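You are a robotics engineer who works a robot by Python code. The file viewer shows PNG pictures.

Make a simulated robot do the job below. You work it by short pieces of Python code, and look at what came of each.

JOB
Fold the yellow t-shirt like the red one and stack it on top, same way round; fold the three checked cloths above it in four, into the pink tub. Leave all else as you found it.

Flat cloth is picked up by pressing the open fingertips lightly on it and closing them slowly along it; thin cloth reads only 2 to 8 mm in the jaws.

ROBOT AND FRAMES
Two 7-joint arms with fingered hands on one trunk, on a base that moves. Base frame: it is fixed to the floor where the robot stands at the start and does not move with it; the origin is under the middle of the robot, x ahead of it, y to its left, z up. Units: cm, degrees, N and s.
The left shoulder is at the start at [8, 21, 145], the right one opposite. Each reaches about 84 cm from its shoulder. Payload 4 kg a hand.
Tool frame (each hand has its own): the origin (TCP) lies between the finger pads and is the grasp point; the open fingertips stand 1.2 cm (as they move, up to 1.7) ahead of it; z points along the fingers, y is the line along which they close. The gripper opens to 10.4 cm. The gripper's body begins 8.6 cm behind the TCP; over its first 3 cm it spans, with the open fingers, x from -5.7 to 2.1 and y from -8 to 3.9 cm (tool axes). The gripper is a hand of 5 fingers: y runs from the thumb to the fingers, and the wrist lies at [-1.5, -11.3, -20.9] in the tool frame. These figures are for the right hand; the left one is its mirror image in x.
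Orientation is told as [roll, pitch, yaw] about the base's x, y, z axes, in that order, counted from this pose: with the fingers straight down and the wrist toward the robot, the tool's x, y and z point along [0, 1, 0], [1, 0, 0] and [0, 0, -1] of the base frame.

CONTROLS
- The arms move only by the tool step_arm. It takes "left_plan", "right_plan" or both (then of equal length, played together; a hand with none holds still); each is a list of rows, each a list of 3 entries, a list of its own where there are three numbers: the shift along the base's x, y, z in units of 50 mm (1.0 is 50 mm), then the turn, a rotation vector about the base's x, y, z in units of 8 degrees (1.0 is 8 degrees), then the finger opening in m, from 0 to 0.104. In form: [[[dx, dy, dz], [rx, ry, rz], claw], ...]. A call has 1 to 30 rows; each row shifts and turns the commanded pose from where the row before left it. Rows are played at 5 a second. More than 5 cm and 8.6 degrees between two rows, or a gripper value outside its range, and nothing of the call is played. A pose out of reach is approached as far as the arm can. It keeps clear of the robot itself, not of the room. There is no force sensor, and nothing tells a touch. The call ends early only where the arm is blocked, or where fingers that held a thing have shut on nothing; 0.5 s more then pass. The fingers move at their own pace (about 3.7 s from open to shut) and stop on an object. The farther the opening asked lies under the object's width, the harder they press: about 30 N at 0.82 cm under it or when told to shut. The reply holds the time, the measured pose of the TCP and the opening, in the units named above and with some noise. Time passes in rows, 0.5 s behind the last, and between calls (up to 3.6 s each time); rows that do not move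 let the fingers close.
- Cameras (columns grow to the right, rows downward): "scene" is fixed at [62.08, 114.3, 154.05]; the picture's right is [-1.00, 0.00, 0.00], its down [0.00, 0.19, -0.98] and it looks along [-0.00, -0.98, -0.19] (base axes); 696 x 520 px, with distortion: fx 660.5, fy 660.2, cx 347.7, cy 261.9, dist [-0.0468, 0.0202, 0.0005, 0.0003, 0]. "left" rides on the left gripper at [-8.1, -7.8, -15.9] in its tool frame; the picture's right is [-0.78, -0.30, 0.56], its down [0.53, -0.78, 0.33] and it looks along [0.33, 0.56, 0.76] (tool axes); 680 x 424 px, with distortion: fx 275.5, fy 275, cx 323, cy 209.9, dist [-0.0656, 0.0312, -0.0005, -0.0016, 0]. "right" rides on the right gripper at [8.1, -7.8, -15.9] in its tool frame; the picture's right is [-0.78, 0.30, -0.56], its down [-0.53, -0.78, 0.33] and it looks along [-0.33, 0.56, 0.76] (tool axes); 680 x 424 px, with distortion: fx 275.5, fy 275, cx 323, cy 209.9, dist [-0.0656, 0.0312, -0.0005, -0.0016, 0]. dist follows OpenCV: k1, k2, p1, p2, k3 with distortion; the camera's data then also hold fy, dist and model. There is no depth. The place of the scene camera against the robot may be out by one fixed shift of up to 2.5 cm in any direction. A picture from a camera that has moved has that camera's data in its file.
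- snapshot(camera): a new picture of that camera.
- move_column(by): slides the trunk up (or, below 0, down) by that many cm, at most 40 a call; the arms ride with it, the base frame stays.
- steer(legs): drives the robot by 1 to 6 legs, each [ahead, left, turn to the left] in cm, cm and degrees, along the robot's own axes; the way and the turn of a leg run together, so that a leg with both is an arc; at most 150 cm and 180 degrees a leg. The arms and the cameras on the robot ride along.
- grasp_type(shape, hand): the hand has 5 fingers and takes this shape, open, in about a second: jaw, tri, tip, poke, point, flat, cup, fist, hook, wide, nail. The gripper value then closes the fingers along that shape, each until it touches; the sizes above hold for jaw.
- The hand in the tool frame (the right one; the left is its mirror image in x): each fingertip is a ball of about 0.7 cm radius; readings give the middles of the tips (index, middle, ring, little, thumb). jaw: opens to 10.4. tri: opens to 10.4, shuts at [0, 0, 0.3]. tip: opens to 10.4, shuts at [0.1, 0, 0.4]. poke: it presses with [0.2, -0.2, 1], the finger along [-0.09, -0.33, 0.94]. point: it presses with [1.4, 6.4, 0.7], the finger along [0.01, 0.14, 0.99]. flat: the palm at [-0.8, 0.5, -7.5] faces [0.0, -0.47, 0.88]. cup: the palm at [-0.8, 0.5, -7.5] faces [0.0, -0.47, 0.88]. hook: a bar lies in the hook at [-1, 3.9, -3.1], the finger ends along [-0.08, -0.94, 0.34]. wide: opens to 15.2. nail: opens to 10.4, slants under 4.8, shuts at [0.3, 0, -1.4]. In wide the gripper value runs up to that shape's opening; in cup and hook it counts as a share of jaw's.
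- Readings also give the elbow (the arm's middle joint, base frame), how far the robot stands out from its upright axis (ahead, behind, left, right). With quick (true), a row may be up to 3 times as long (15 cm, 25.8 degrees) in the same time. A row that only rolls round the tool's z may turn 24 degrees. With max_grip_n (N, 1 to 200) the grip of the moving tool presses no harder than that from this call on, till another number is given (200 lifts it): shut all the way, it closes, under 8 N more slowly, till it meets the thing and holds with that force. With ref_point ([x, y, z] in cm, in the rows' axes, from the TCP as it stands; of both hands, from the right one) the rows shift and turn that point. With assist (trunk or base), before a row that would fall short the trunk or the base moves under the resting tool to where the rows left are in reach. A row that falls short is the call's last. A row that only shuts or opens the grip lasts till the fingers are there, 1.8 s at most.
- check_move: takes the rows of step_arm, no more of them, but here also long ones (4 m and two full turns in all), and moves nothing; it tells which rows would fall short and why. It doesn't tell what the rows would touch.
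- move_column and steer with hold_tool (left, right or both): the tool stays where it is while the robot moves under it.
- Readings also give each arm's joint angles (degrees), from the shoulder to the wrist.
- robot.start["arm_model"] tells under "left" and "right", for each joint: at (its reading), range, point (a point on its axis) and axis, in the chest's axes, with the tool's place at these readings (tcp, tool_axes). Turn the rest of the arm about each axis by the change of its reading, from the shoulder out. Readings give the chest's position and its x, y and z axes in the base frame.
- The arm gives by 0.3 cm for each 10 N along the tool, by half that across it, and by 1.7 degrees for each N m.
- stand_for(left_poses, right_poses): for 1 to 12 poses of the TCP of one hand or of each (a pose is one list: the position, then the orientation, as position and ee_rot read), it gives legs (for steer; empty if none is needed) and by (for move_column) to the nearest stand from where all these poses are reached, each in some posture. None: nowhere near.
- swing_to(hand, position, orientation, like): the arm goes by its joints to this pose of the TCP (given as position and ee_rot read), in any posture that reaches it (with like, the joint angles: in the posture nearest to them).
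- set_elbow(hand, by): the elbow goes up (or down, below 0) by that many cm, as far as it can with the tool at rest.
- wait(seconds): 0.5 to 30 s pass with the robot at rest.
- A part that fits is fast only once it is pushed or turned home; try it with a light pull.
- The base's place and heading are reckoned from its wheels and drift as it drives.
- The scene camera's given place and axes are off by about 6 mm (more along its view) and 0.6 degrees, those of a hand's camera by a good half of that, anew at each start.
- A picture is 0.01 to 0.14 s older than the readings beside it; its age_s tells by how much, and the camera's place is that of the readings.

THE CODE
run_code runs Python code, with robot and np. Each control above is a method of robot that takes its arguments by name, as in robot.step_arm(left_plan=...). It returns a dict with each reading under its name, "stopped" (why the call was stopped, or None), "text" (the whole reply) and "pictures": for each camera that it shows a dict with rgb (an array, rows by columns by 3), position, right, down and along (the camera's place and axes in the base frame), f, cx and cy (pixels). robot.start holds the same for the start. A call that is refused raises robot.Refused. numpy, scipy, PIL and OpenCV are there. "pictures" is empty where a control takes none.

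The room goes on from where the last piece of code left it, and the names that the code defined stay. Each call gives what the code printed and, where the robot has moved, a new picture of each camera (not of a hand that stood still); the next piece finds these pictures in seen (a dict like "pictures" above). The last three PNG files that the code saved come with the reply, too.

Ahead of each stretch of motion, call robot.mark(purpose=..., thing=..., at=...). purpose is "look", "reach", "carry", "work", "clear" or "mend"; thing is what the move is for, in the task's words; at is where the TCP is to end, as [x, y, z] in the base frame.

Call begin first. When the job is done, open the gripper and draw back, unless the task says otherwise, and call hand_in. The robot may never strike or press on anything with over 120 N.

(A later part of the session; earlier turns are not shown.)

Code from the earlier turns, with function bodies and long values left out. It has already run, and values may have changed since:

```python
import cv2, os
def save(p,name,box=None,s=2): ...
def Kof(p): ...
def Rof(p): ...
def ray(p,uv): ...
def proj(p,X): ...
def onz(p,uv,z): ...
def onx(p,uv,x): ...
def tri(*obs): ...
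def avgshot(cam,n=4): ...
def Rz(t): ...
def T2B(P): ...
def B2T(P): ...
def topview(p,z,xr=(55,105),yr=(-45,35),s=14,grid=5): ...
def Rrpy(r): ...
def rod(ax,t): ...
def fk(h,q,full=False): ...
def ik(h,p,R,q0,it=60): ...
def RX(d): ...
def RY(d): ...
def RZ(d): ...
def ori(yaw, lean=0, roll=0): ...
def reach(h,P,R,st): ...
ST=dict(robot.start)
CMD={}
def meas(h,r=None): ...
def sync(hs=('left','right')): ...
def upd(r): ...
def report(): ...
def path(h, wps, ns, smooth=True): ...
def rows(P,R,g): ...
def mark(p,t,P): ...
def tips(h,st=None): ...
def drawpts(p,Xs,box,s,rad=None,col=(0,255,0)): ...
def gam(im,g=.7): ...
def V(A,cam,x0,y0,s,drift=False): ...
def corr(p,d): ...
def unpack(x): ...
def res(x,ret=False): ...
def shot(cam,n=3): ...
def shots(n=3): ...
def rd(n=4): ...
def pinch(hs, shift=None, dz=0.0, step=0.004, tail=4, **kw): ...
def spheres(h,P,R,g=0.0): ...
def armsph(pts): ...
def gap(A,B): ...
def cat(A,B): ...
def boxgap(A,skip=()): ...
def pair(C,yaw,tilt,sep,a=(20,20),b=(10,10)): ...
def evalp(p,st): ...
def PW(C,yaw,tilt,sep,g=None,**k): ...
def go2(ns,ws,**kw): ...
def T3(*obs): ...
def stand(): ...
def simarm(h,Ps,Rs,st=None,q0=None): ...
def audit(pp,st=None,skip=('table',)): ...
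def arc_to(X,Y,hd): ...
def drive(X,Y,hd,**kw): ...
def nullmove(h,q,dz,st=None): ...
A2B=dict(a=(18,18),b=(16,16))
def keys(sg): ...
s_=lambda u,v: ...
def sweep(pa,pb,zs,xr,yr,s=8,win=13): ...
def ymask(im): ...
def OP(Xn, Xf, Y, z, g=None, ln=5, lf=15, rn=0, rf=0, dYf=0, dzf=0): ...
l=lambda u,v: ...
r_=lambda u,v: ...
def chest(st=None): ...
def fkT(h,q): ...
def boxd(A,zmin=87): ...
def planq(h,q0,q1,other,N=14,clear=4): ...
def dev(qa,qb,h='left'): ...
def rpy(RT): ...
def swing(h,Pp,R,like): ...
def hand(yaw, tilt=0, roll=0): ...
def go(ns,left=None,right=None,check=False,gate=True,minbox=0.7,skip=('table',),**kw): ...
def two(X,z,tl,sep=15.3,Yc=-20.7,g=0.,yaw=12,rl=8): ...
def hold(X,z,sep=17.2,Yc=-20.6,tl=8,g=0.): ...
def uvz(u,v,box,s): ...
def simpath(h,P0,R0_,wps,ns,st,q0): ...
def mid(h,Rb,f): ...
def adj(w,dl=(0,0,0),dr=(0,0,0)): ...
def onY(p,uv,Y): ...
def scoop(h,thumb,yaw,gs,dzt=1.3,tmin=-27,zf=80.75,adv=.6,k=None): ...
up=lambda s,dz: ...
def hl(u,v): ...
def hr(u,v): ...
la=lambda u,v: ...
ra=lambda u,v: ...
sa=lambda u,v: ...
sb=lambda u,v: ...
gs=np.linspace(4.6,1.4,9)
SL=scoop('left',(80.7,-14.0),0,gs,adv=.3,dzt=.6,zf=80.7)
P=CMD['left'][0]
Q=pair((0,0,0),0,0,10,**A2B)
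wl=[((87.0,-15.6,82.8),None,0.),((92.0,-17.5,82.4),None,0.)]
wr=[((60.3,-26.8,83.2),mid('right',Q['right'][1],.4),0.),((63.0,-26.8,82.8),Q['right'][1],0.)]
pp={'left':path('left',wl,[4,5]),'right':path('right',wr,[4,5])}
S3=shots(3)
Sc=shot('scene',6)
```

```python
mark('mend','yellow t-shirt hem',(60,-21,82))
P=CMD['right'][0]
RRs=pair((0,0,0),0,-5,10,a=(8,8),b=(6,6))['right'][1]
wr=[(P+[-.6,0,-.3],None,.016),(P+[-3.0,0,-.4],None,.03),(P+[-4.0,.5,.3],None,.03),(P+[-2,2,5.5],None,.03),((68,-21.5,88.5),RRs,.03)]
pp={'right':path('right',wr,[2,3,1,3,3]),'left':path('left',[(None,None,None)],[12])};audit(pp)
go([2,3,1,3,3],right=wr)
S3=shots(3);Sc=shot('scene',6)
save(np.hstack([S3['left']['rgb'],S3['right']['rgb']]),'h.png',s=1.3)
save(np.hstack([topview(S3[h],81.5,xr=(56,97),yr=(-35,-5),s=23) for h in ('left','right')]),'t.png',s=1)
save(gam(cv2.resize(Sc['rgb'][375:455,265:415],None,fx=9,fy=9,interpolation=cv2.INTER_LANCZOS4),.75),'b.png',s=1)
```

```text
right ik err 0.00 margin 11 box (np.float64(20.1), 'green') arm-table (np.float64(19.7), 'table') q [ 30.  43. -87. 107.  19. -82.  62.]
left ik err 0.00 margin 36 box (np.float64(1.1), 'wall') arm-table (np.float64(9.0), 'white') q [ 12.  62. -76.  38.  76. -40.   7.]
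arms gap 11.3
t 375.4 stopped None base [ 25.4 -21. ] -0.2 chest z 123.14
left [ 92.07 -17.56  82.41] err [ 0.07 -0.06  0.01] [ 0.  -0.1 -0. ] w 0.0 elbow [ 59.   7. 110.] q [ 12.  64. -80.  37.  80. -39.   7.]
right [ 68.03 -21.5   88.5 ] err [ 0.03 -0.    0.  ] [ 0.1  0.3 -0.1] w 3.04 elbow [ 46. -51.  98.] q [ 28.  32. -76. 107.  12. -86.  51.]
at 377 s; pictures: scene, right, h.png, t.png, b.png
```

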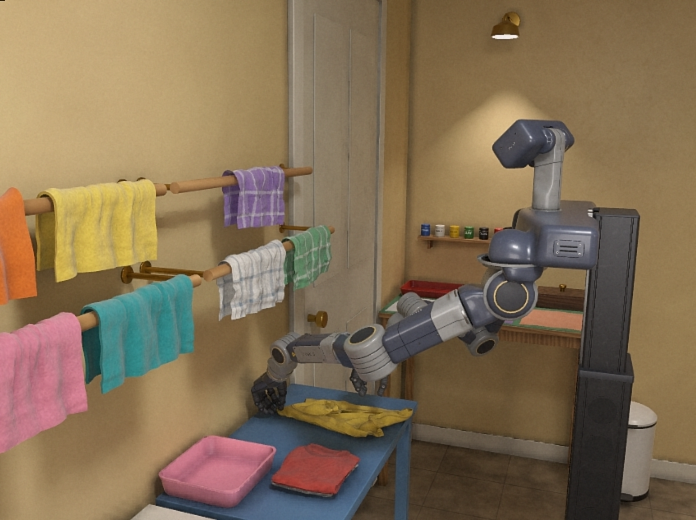

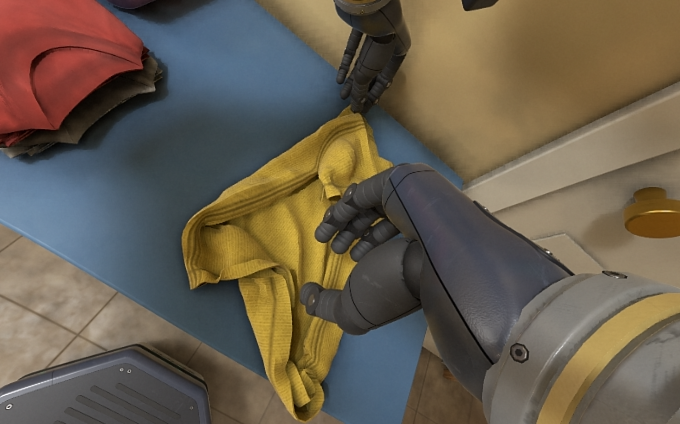

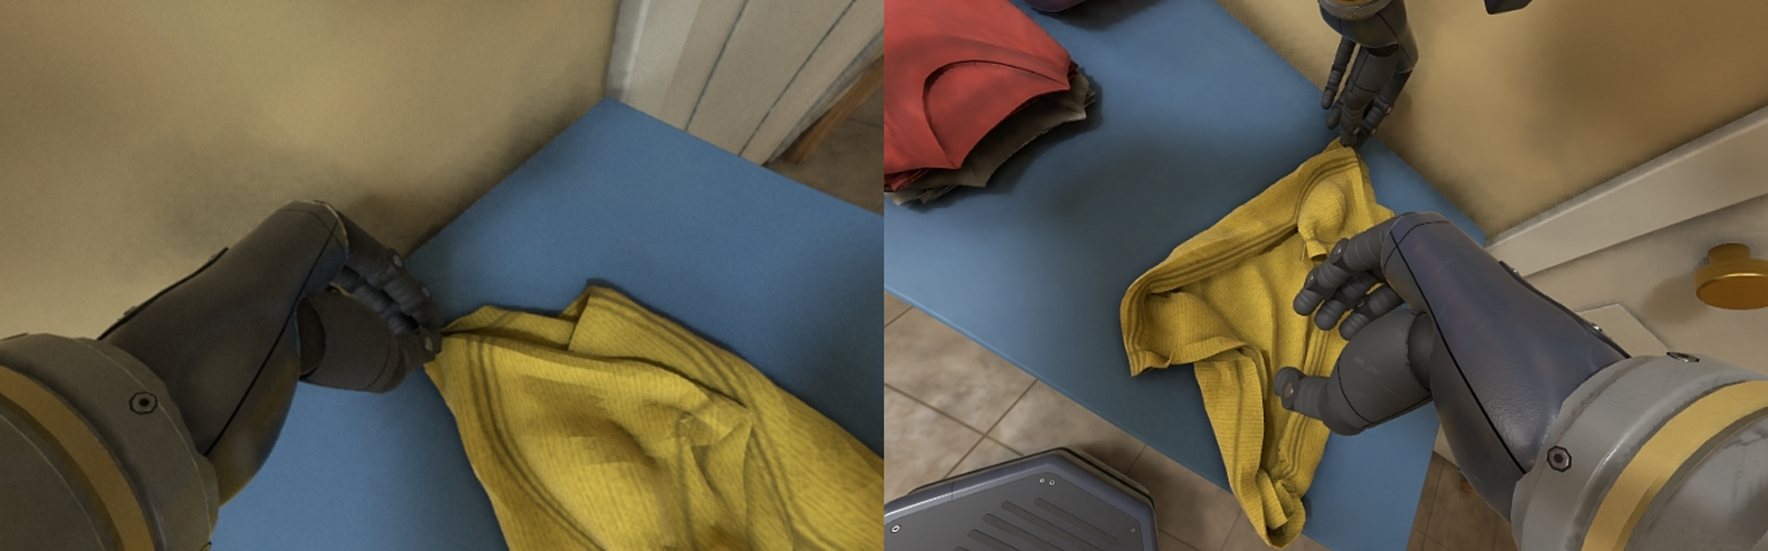

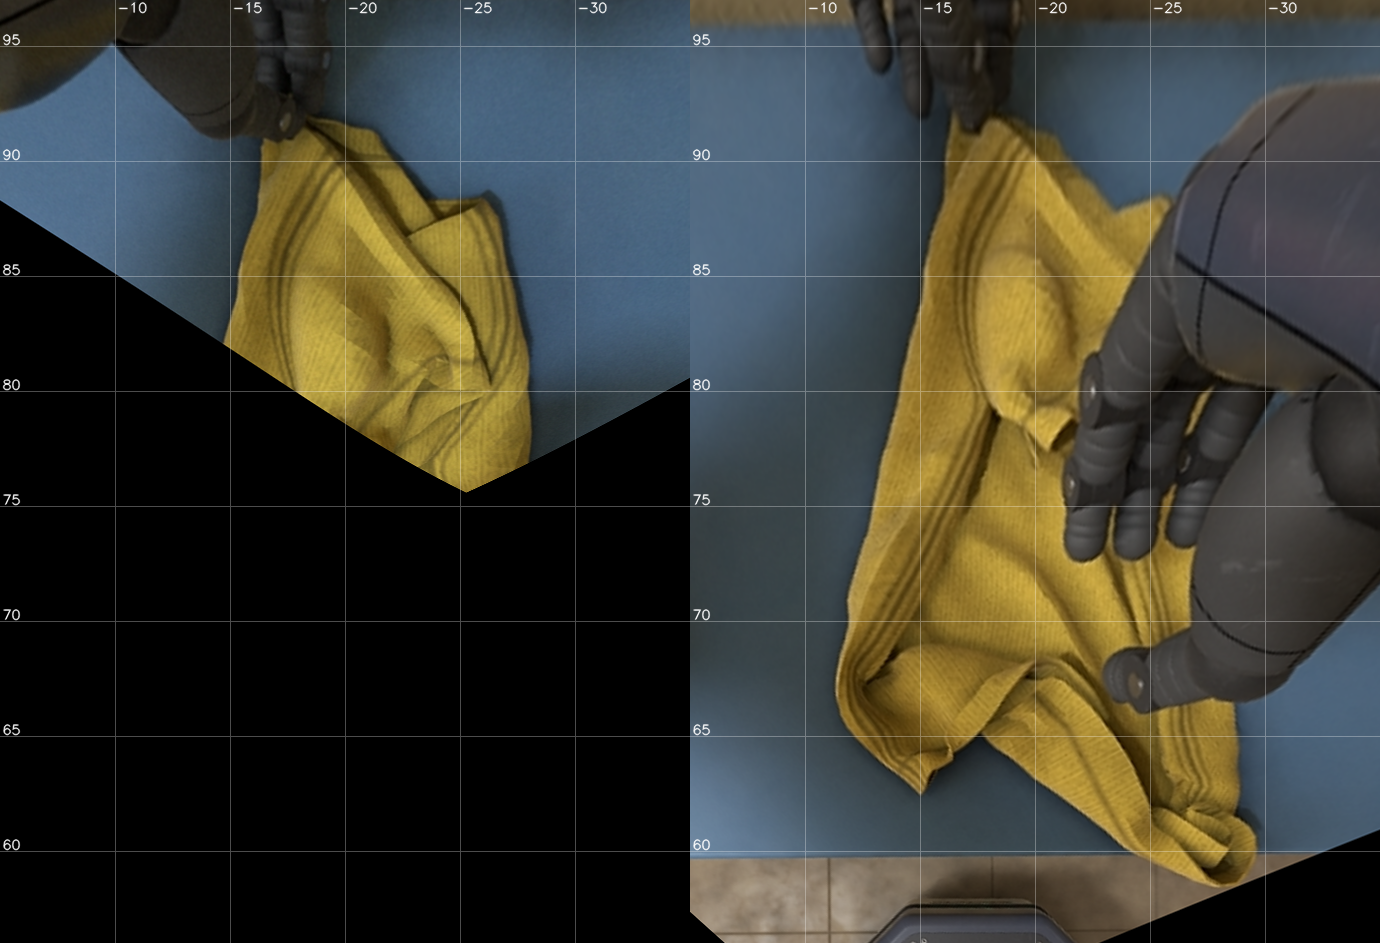

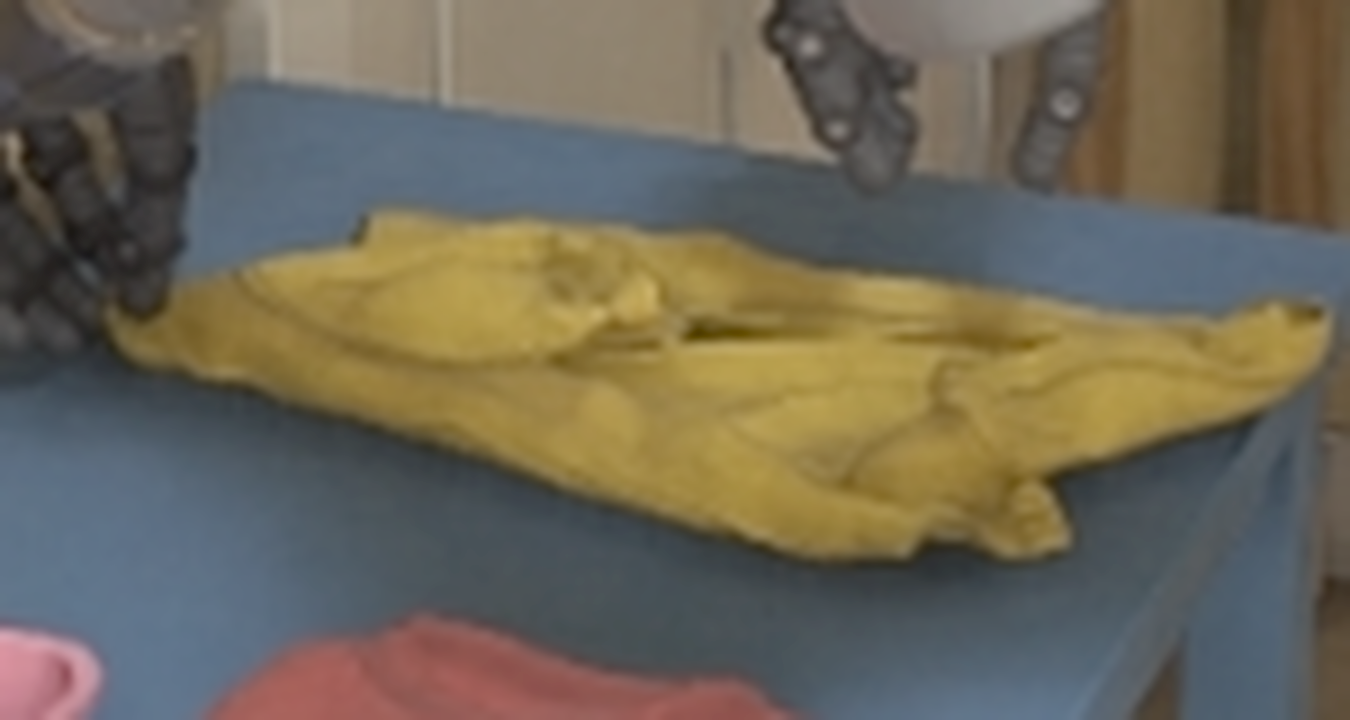

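```python
RRs=pair((0,0,0),0,-18,10,a=(6,6),b=(6,6))['right'][1]
g=.06;ft=np.array([-1.1,g*50+.75,.38])
F=lambda x,y,z:(np.array([x,y,z])-RRs@ft,RRs,g)
wr=[F(71.2,-19.8,85.5),F(71.0,-19.7,81.6),F(65.5,-19.2,81.55),F(59.8,-19,81.7),F(60,-19.2,86.5)]
print((np.array([[.6,3.75,.35],[-1.1,3.75,.38],[-2.8,3.8,0],[0,-3.8,.25]])@RRs.T+wr[1][0]).round(1))
ns=[5,3,4,4,3]
pp={'right':path('right',wr,ns),'left':path('left',[(None,None,None)],[sum(ns)])};audit(pp)
go(ns,right=wr)
S3=shots(3);Sc=shot('scene',6)
save(np.hstack([S3['left']['rgb'],S3['right']['rgb']]),'h.png',s=1.3)
save(np.hstack([topview(S3[h],81,xr=(54,97),yr=(-35,-5),s=22) for h in ('left','right')]),'t.png',s=1)
save(gam(cv2.resize(Sc['rgb'][375:455,265:425],None,fx=8,fy=8,interpolation=cv2.INTER_LANCZOS4),.75),'b.png',s=1)
```

```text
[[ 70.9 -18.   81.9]
 [ 71.  -19.7  81.6]
 [ 71.3 -21.4  81.7]
 [ 63.8 -19.4  84.1]]
right ik err 0.00 margin 15 box (np.float64(16.4), 'green') arm-table (np.float64(17.4), 'table') q [  22.   31.  -84.  114.   18. -100.   68.]
left ik err 0.00 margin 36 box (np.float64(1.1), 'wall') arm-table (np.float64(9.0), 'white') q [ 12.  61. -75.  38.  75. -41.   7.]
arms gap 9.0
t 381.7 stopped None base [ 25.4 -21. ] -0.2 chest z 123.07
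left [ 92.11 -17.55  82.35] err [ 0.11 -0.05 -0.05] [ 0.  0. -0.] w 0.0 elbow [ 59.   7. 109.] q [ 12.  64. -80.  37.  80. -39.   7.]
right [ 56.53 -18.47  88.16] err [0.04 0.07 0.04] [ 0.2 -0.1  0.1] w 5.8 elbow [ 44. -48.  96.] q [  19.   24.  -76.  115.   12. -102.   61.]
at 382 s; pictures: scene, right, h.png, t.png, b.png
```

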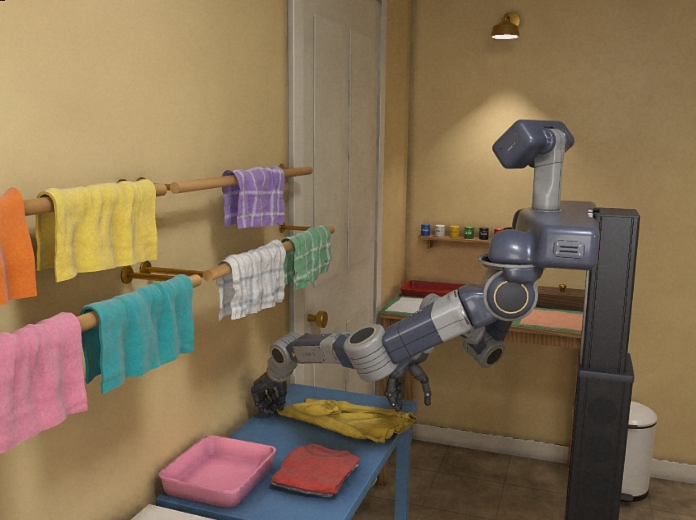

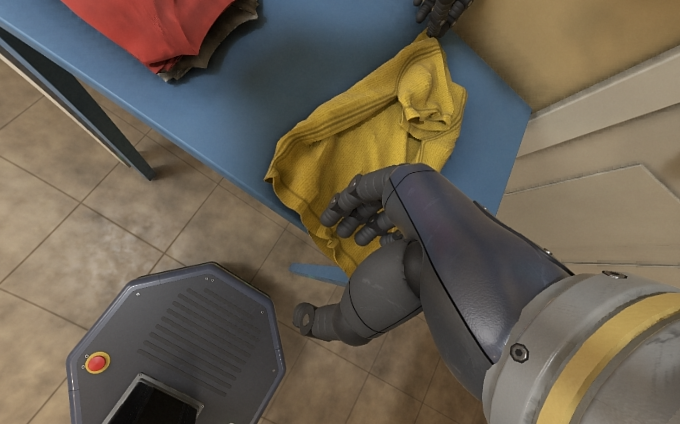

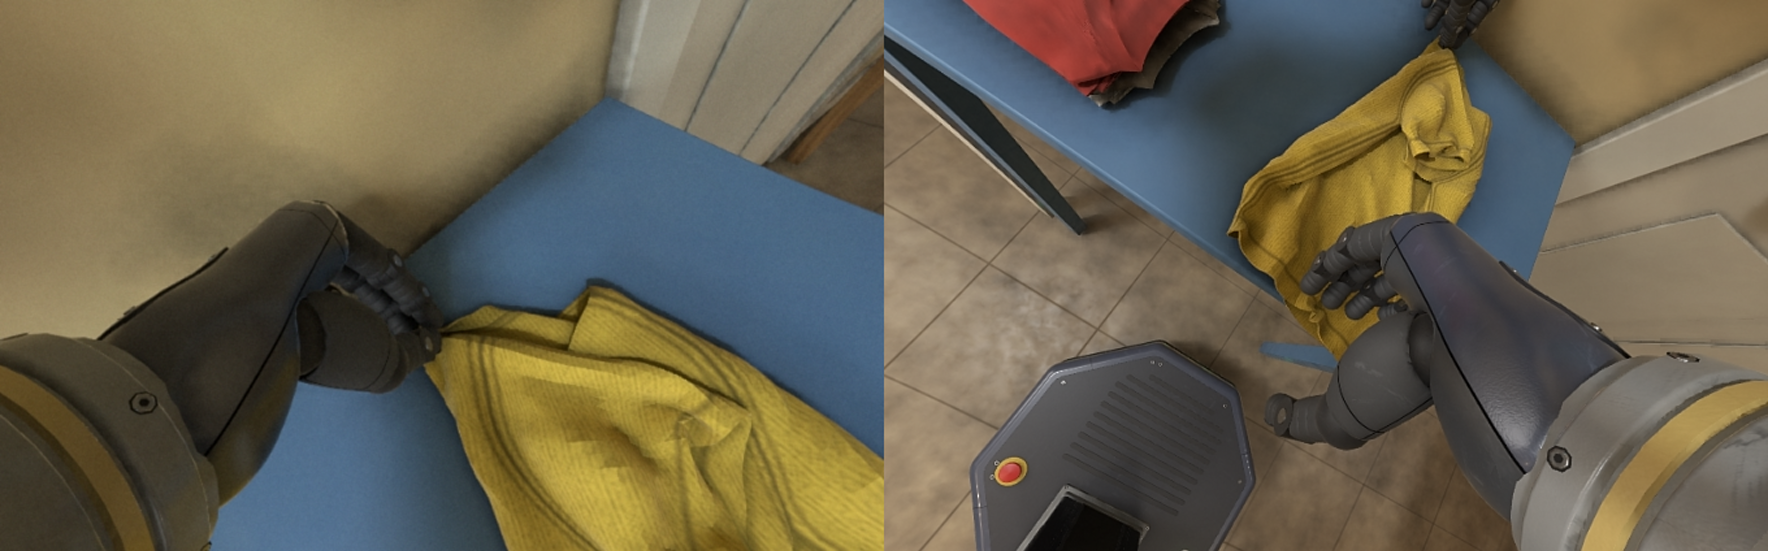

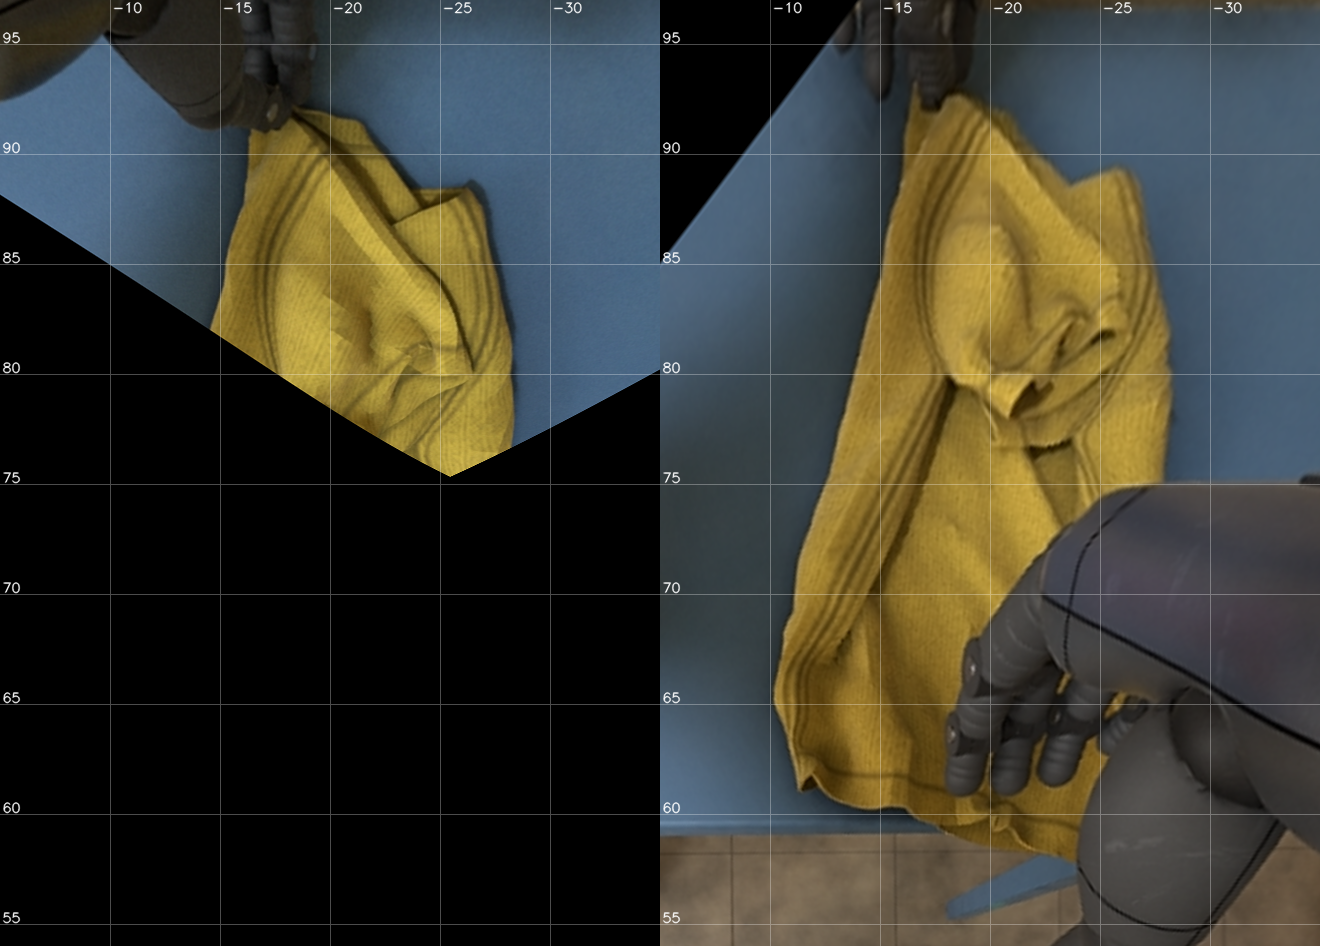

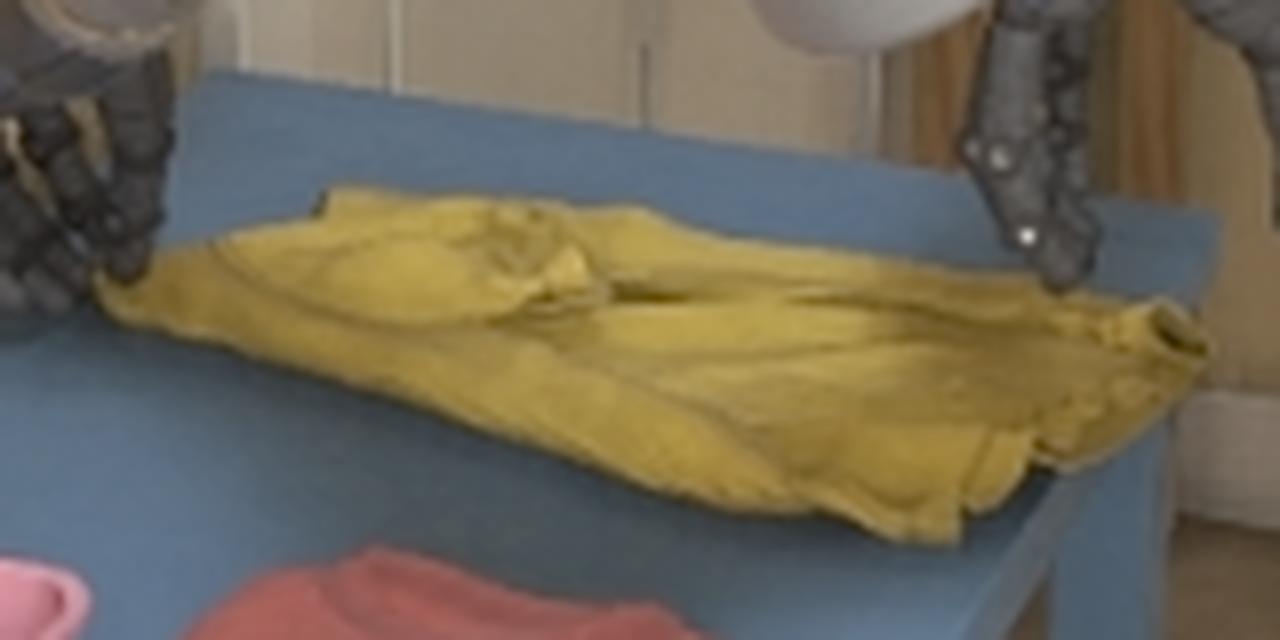

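```python
mark('mend','yellow t-shirt hem',(62.6,-12,81.2))
RR=ori(82,0,0)
wr=[((59.5,-15,88),mid('right',RR,.55),.045),((62.6,-12.0,85.2),RR,.036)]
ns=[6,6]
pp={'right':path('right',wr,ns),'left':path('left',[(None,None,None)],[sum(ns)])};audit(pp)
go(ns,right=wr)
S3=shots(3);Sc=shot('scene',6)
save(S3['right']['rgb'],'h.png',s=2)
save(topview(S3['right'],80.8,xr=(54,80),yr=(-32,-5),s=32),'t.png',s=1)
save(gam(cv2.resize(Sc['rgb'][385:455,325:425],None,fx=11,fy=11,interpolation=cv2.INTER_LANCZOS4),.75),'b.png',s=1)
print(B2T(tips('right')).round(1))
```

```text
right ik err 0.00 margin 13 box (np.float64(18.7), 'green') arm-table (np.float64(17.4), 'table') q [ 21.  45. -85.  93.  56. -60. -17.]
left ik err 0.00 margin 36 box (np.float64(1.1), 'wall') arm-table (np.float64(9.0), 'white') q [ 12.  62. -76.  38.  76. -40.   7.]
arms gap 11.4
t 384.7 stopped None base [ 25.4 -21. ] -0.2 chest z 123.14
left [ 92.13 -17.55  82.35] err [ 0.13 -0.05 -0.05] [ 0.  0. -0.] w 0.0 elbow [ 59.   7. 110.] q [ 12.  64. -80.  37.  80. -39.   7.]
right [ 62.75 -11.92  85.19] err [ 0.15  0.08 -0.01] [-0.2  0.2 -0.2] w 3.69 elbow [ 51. -51. 101.] q [ 20.  43. -81.  92.  54. -62. -19.]
[[ 62.6  -9.4  84.8]
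 [ 64.1  -9.6  84.8]
 [ 65.8  -9.8  85.2]
 [ 67.4  -9.8  86.4]
 [ 62.4 -14.5  84.9]]
at 385 s; pictures: scene, right, h.png, t.png, b.png
```

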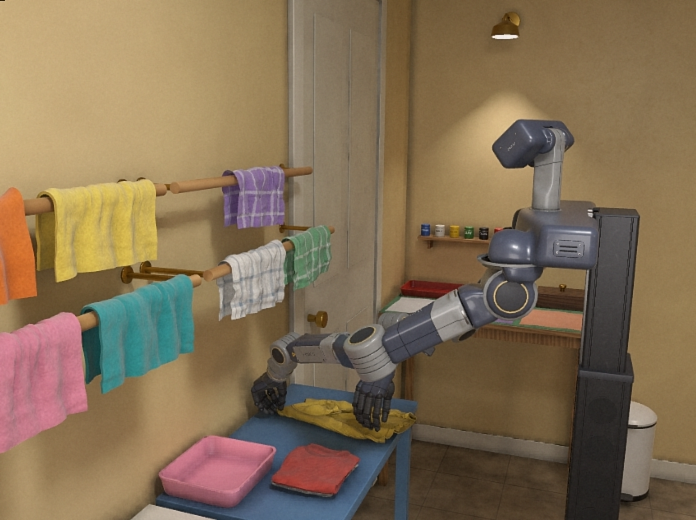

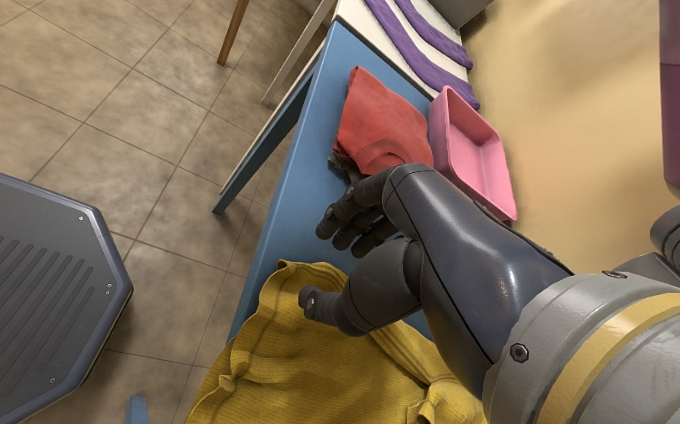

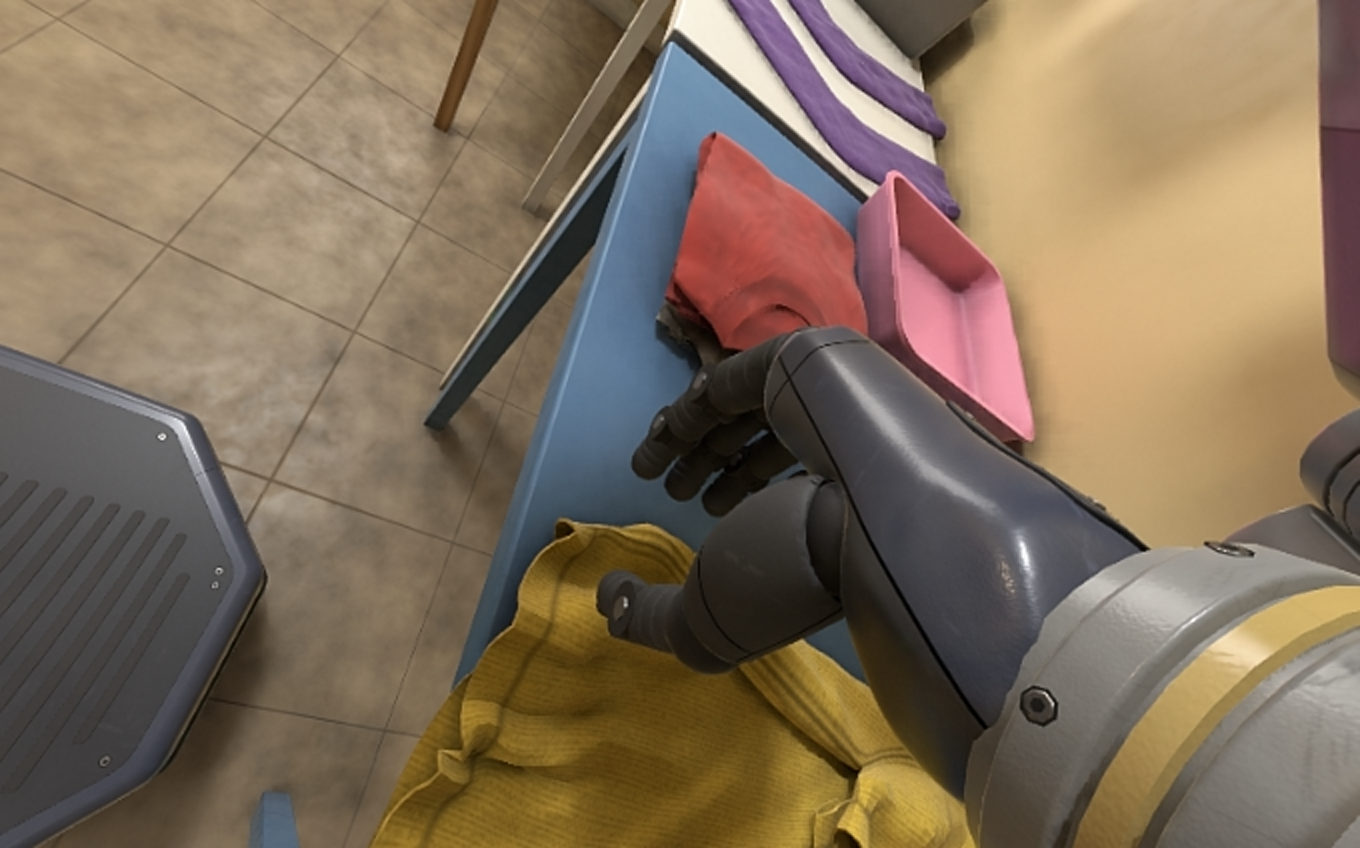

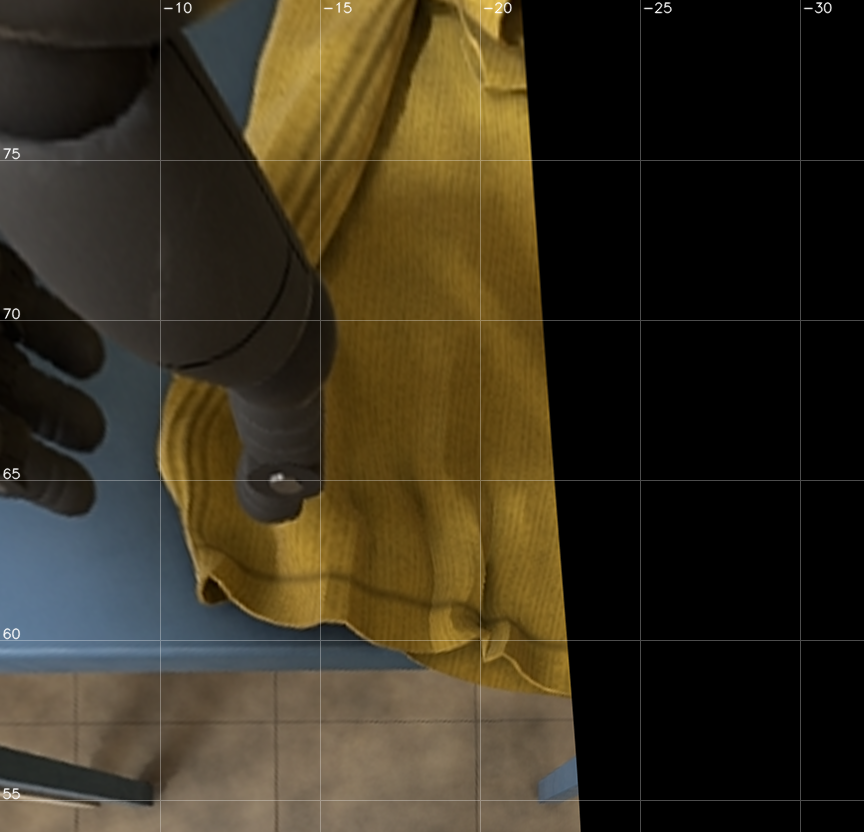

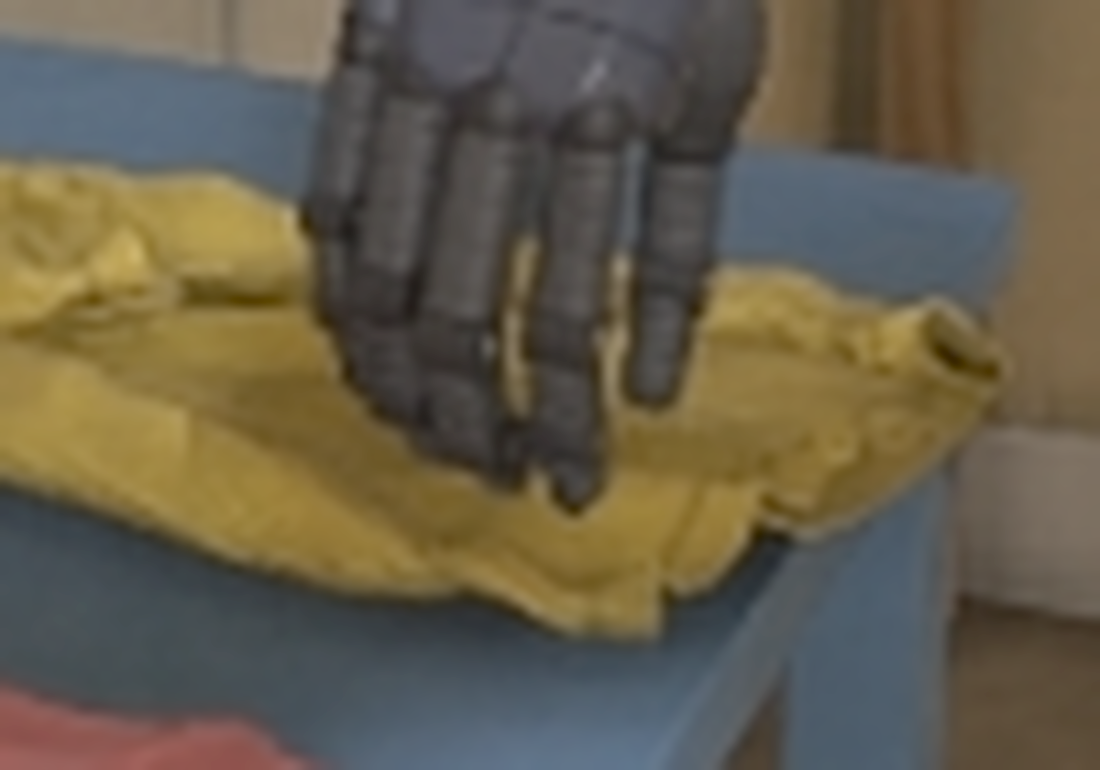

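```python
go([3],right=[((62.7,-12.0,81.15),None,None)])
pinch(['right'],shift={'right':(0,-0.5,0)},max_grip_n=12)
go([3,3,3],right=[((62.7,-13.2,84.0),None,0.),((62.4,-16.2,85.0),None,0.),((62.0,-18.6,83.0),None,0.)])
S3=shots(3);Sc=shot('scene',6)
save(S3['right']['rgb'],'h.png',s=2)
save(topview(S3['right'],80.8,xr=(54,80),yr=(-32,-5),s=32),'t.png',s=1)
save(gam(cv2.resize(Sc['rgb'][385:455,305:425],None,fx=10,fy=10,interpolation=cv2.INTER_LANCZOS4),.75),'b.png',s=1)
```

```text
t 385.7 stopped None base [ 25.4 -21. ] -0.2 chest z 123.14
left [ 92.09 -17.53  82.38] err [ 0.09 -0.03 -0.02] [ 0.  -0.1 -0. ] w 0.0 elbow [ 59.   7. 110.] q [ 12.  64. -80.  37.  80. -39.   7.]
right [ 62.77 -11.94  81.36] err [0.07 0.06 0.21] [-0.2  0.2 -0.2] w 3.72 elbow [ 50. -51. 100.] q [ 21.  40. -84.  88.  53. -57. -22.]
t 388.7 stopped None base [ 25.4 -21. ] -0.2 chest z 123.13
left [ 92.12 -17.54  82.35] err [ 0.12 -0.04 -0.05] [ 0.  0. -0.] w 0.0 elbow [ 59.   7. 110.] q [ 12.  64. -80.  37.  80. -39.   7.]
right [ 62.8  -12.42  81.22] err [0.1  0.08 0.07] [-0.2  0.3 -0.3] w 0.96 elbow [ 50. -51. 100.] q [ 22.  39. -85.  88.  53. -57. -23.]
{'right': [[0.52, 1.06, 0.46], [-1.09, 1.06, 0.32], [-2.71, 0.77, 0.09], [-4.3, 0.98, -1.24], [0.1, -0.32, 0.03]]}
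t 391.2 stopped None base [ 25.4 -21. ] -0.2 chest z 123.11
left [ 92.13 -17.57  82.35] err [ 0.13 -0.07 -0.05] [ 0.  0. -0.] w 0.0 elbow [ 59.   7. 110.] q [ 12.  64. -80.  37.  80. -39.   7.]
right [ 62.12 -18.56  83.03] err [0.12 0.04 0.03] [-0.1  0.3  0.2] w 0.62 elbow [ 46. -55. 100.] q [ 39.  38. -90.  97.  56. -63. -30.]
at 391 s; pictures: scene, right, h.png, t.png, b.png
```

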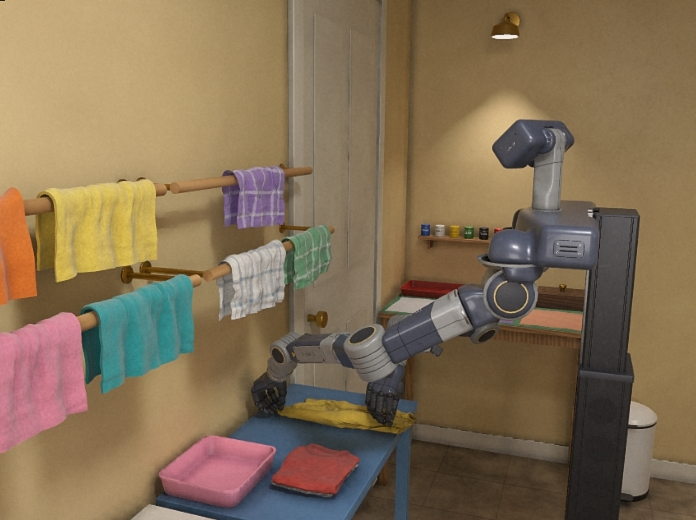

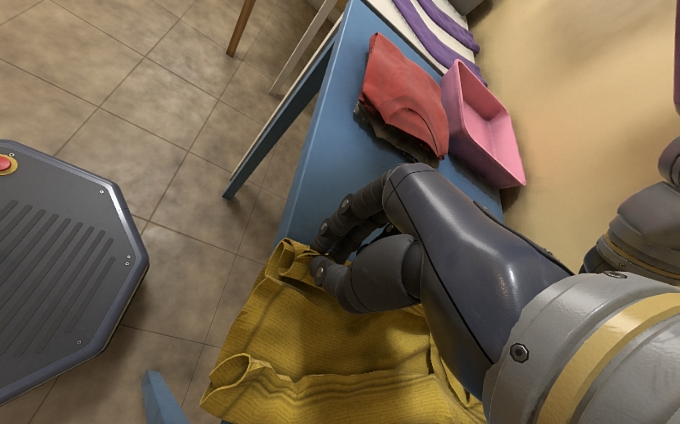

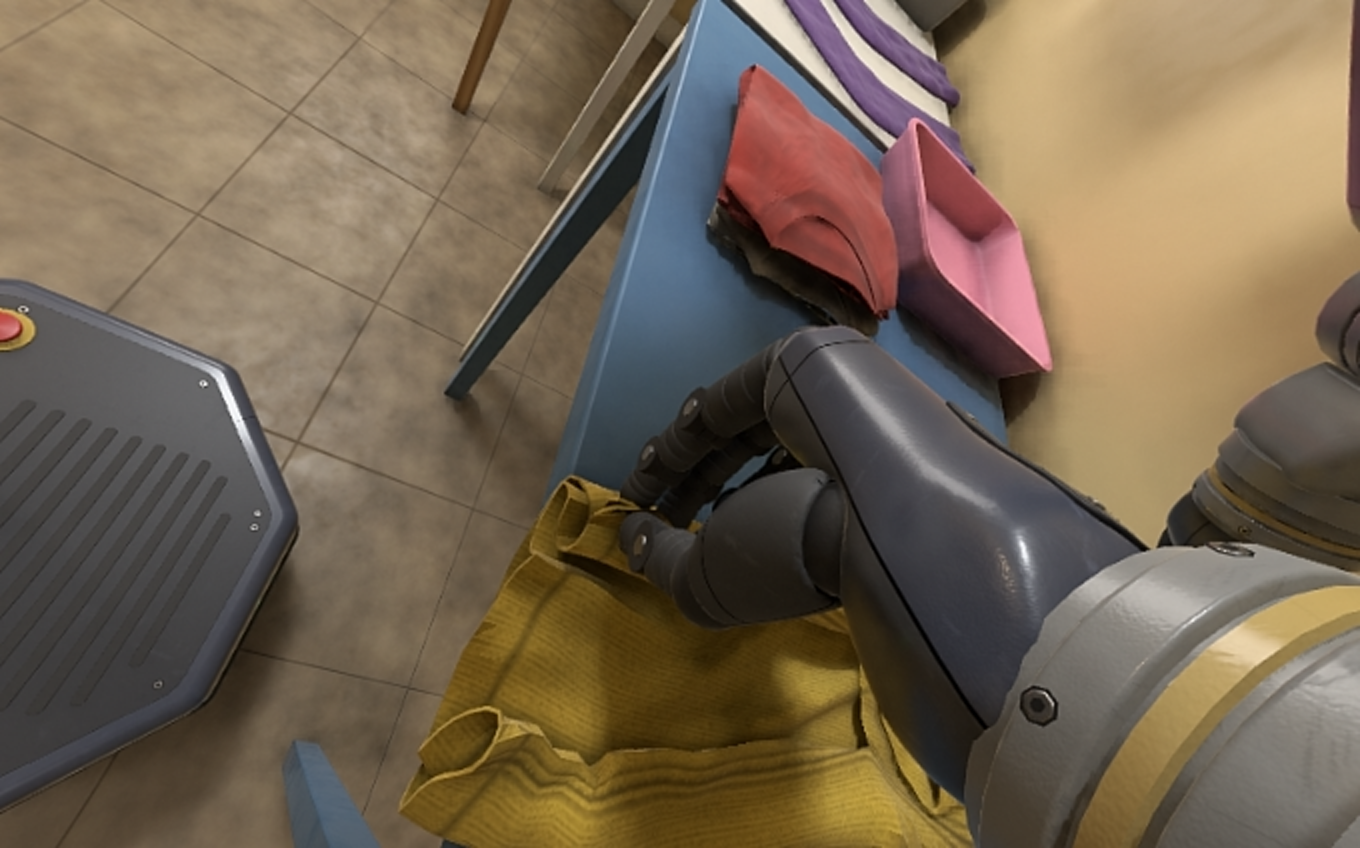

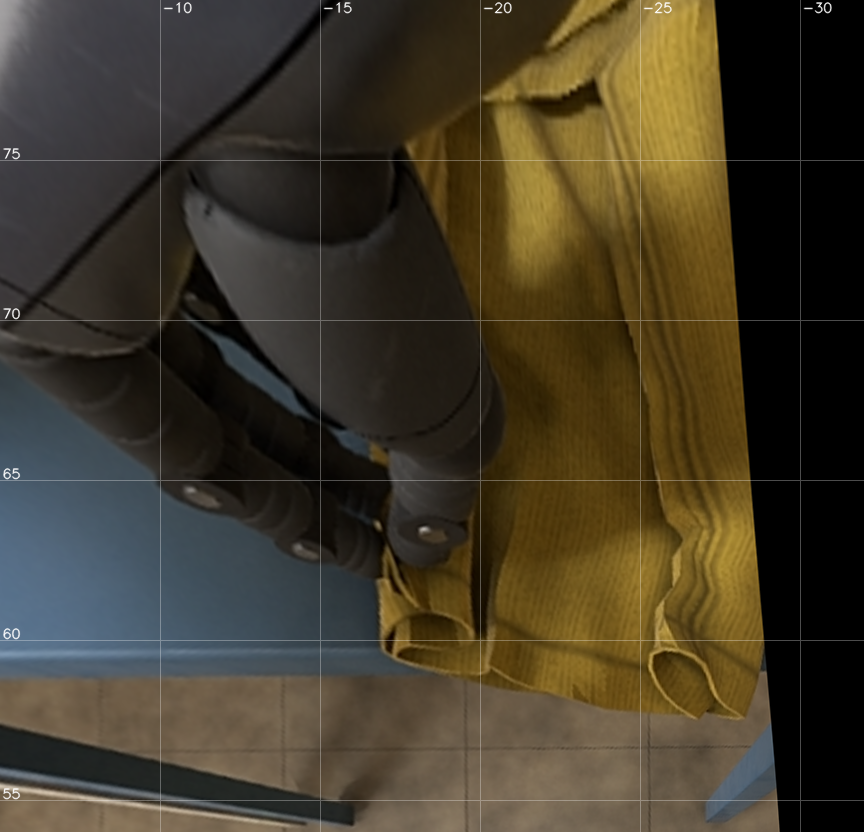

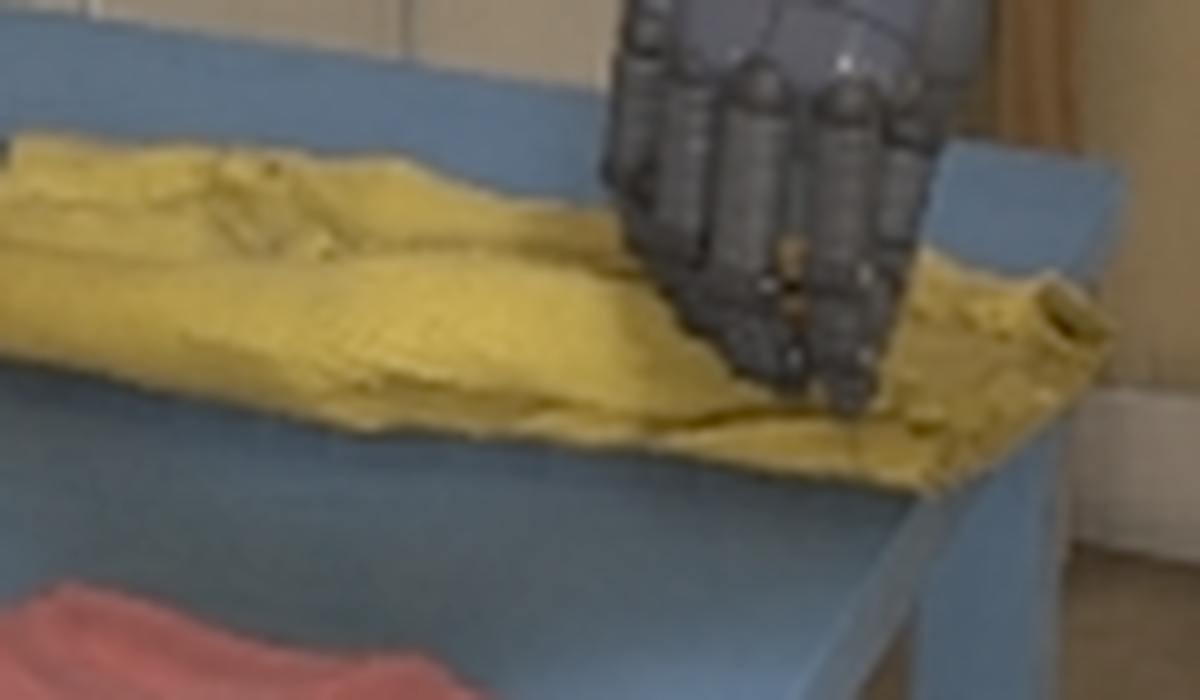

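```python
go([3],right=[((62.0,-17.0,82.0),None,0.)])
mark('reach','yellow t-shirt shoulder',(87,-25.5,81.5))
RR=pair((0,0,0),0,-2,10,**A2B)['right'][1]
wr=[((62.0,-17.6,82.0),None,.016),((62.0,-19.0,82.3),None,.03),((63.5,-21,88),None,.036),((73,-25,90),mid('right',RR,.55),.042)]
ns=[2,3,3,6]
pp={'right':path('right',wr,ns),'left':path('left',[(None,None,None)],[sum(ns)])};audit(pp)
go(ns,right=wr)
S3=shots(3);Sc=shot('scene',6)
save(np.hstack([S3['left']['rgb'],S3['right']['rgb']]),'h.png',s=1.3)
save(np.hstack([topview(S3[h],81,xr=(54,97),yr=(-35,-5),s=22) for h in ('left','right')]),'t.png',s=1)
save(gam(cv2.resize(Sc['rgb'][375:455,265:425],None,fx=8,fy=8,interpolation=cv2.INTER_LANCZOS4),.75),'b.png',s=1)
```

```text
t 392.4 stopped None base [ 25.4 -21. ] -0.2 chest z 123.11
left [ 92.13 -17.56  82.34] err [ 0.13 -0.06 -0.06] [ 0.  0. -0.] w 0.0 elbow [ 59.   7. 110.] q [ 12.  64. -80.  37.  80. -39.   7.]
right [ 62.1  -17.02  82.06] err [ 0.1  -0.02  0.06] [-0.2  0.3  0.2] w 0.62 elbow [ 47. -54.  99.] q [ 35.  38. -90.  95.  55. -61. -28.]
right ik err 0.00 margin 44 box (np.float64(13.5), 'green') arm-table (np.float64(17.6), 'green') q [ 42.  41. -74.  96.  54. -65.  -6.]
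left ik err 0.00 margin 36 box (np.float64(1.1), 'wall') arm-table (np.float64(9.0), 'white') q [ 12.  62. -76.  38.  76. -40.   7.]
arms gap 7.7
t 395.8 stopped None base [ 25.4 -21. ] -0.2 chest z 123.13
left [ 92.06 -17.57  82.35] err [ 0.06 -0.07 -0.05] [ 0.  0. -0.] w 0.0 elbow [ 59.   8. 109.] q [ 12.  64. -80.  38.  80. -39.   7.]
right [ 73.09 -25.05  90.05] err [ 0.09 -0.05  0.05] [ 0.1 -0.  -0. ] w 4.24 elbow [ 46. -57. 100.] q [ 42.  42. -74.  96.  54. -65.  -5.]
at 396 s; pictures: scene, right, h.png, t.png, b.png
```

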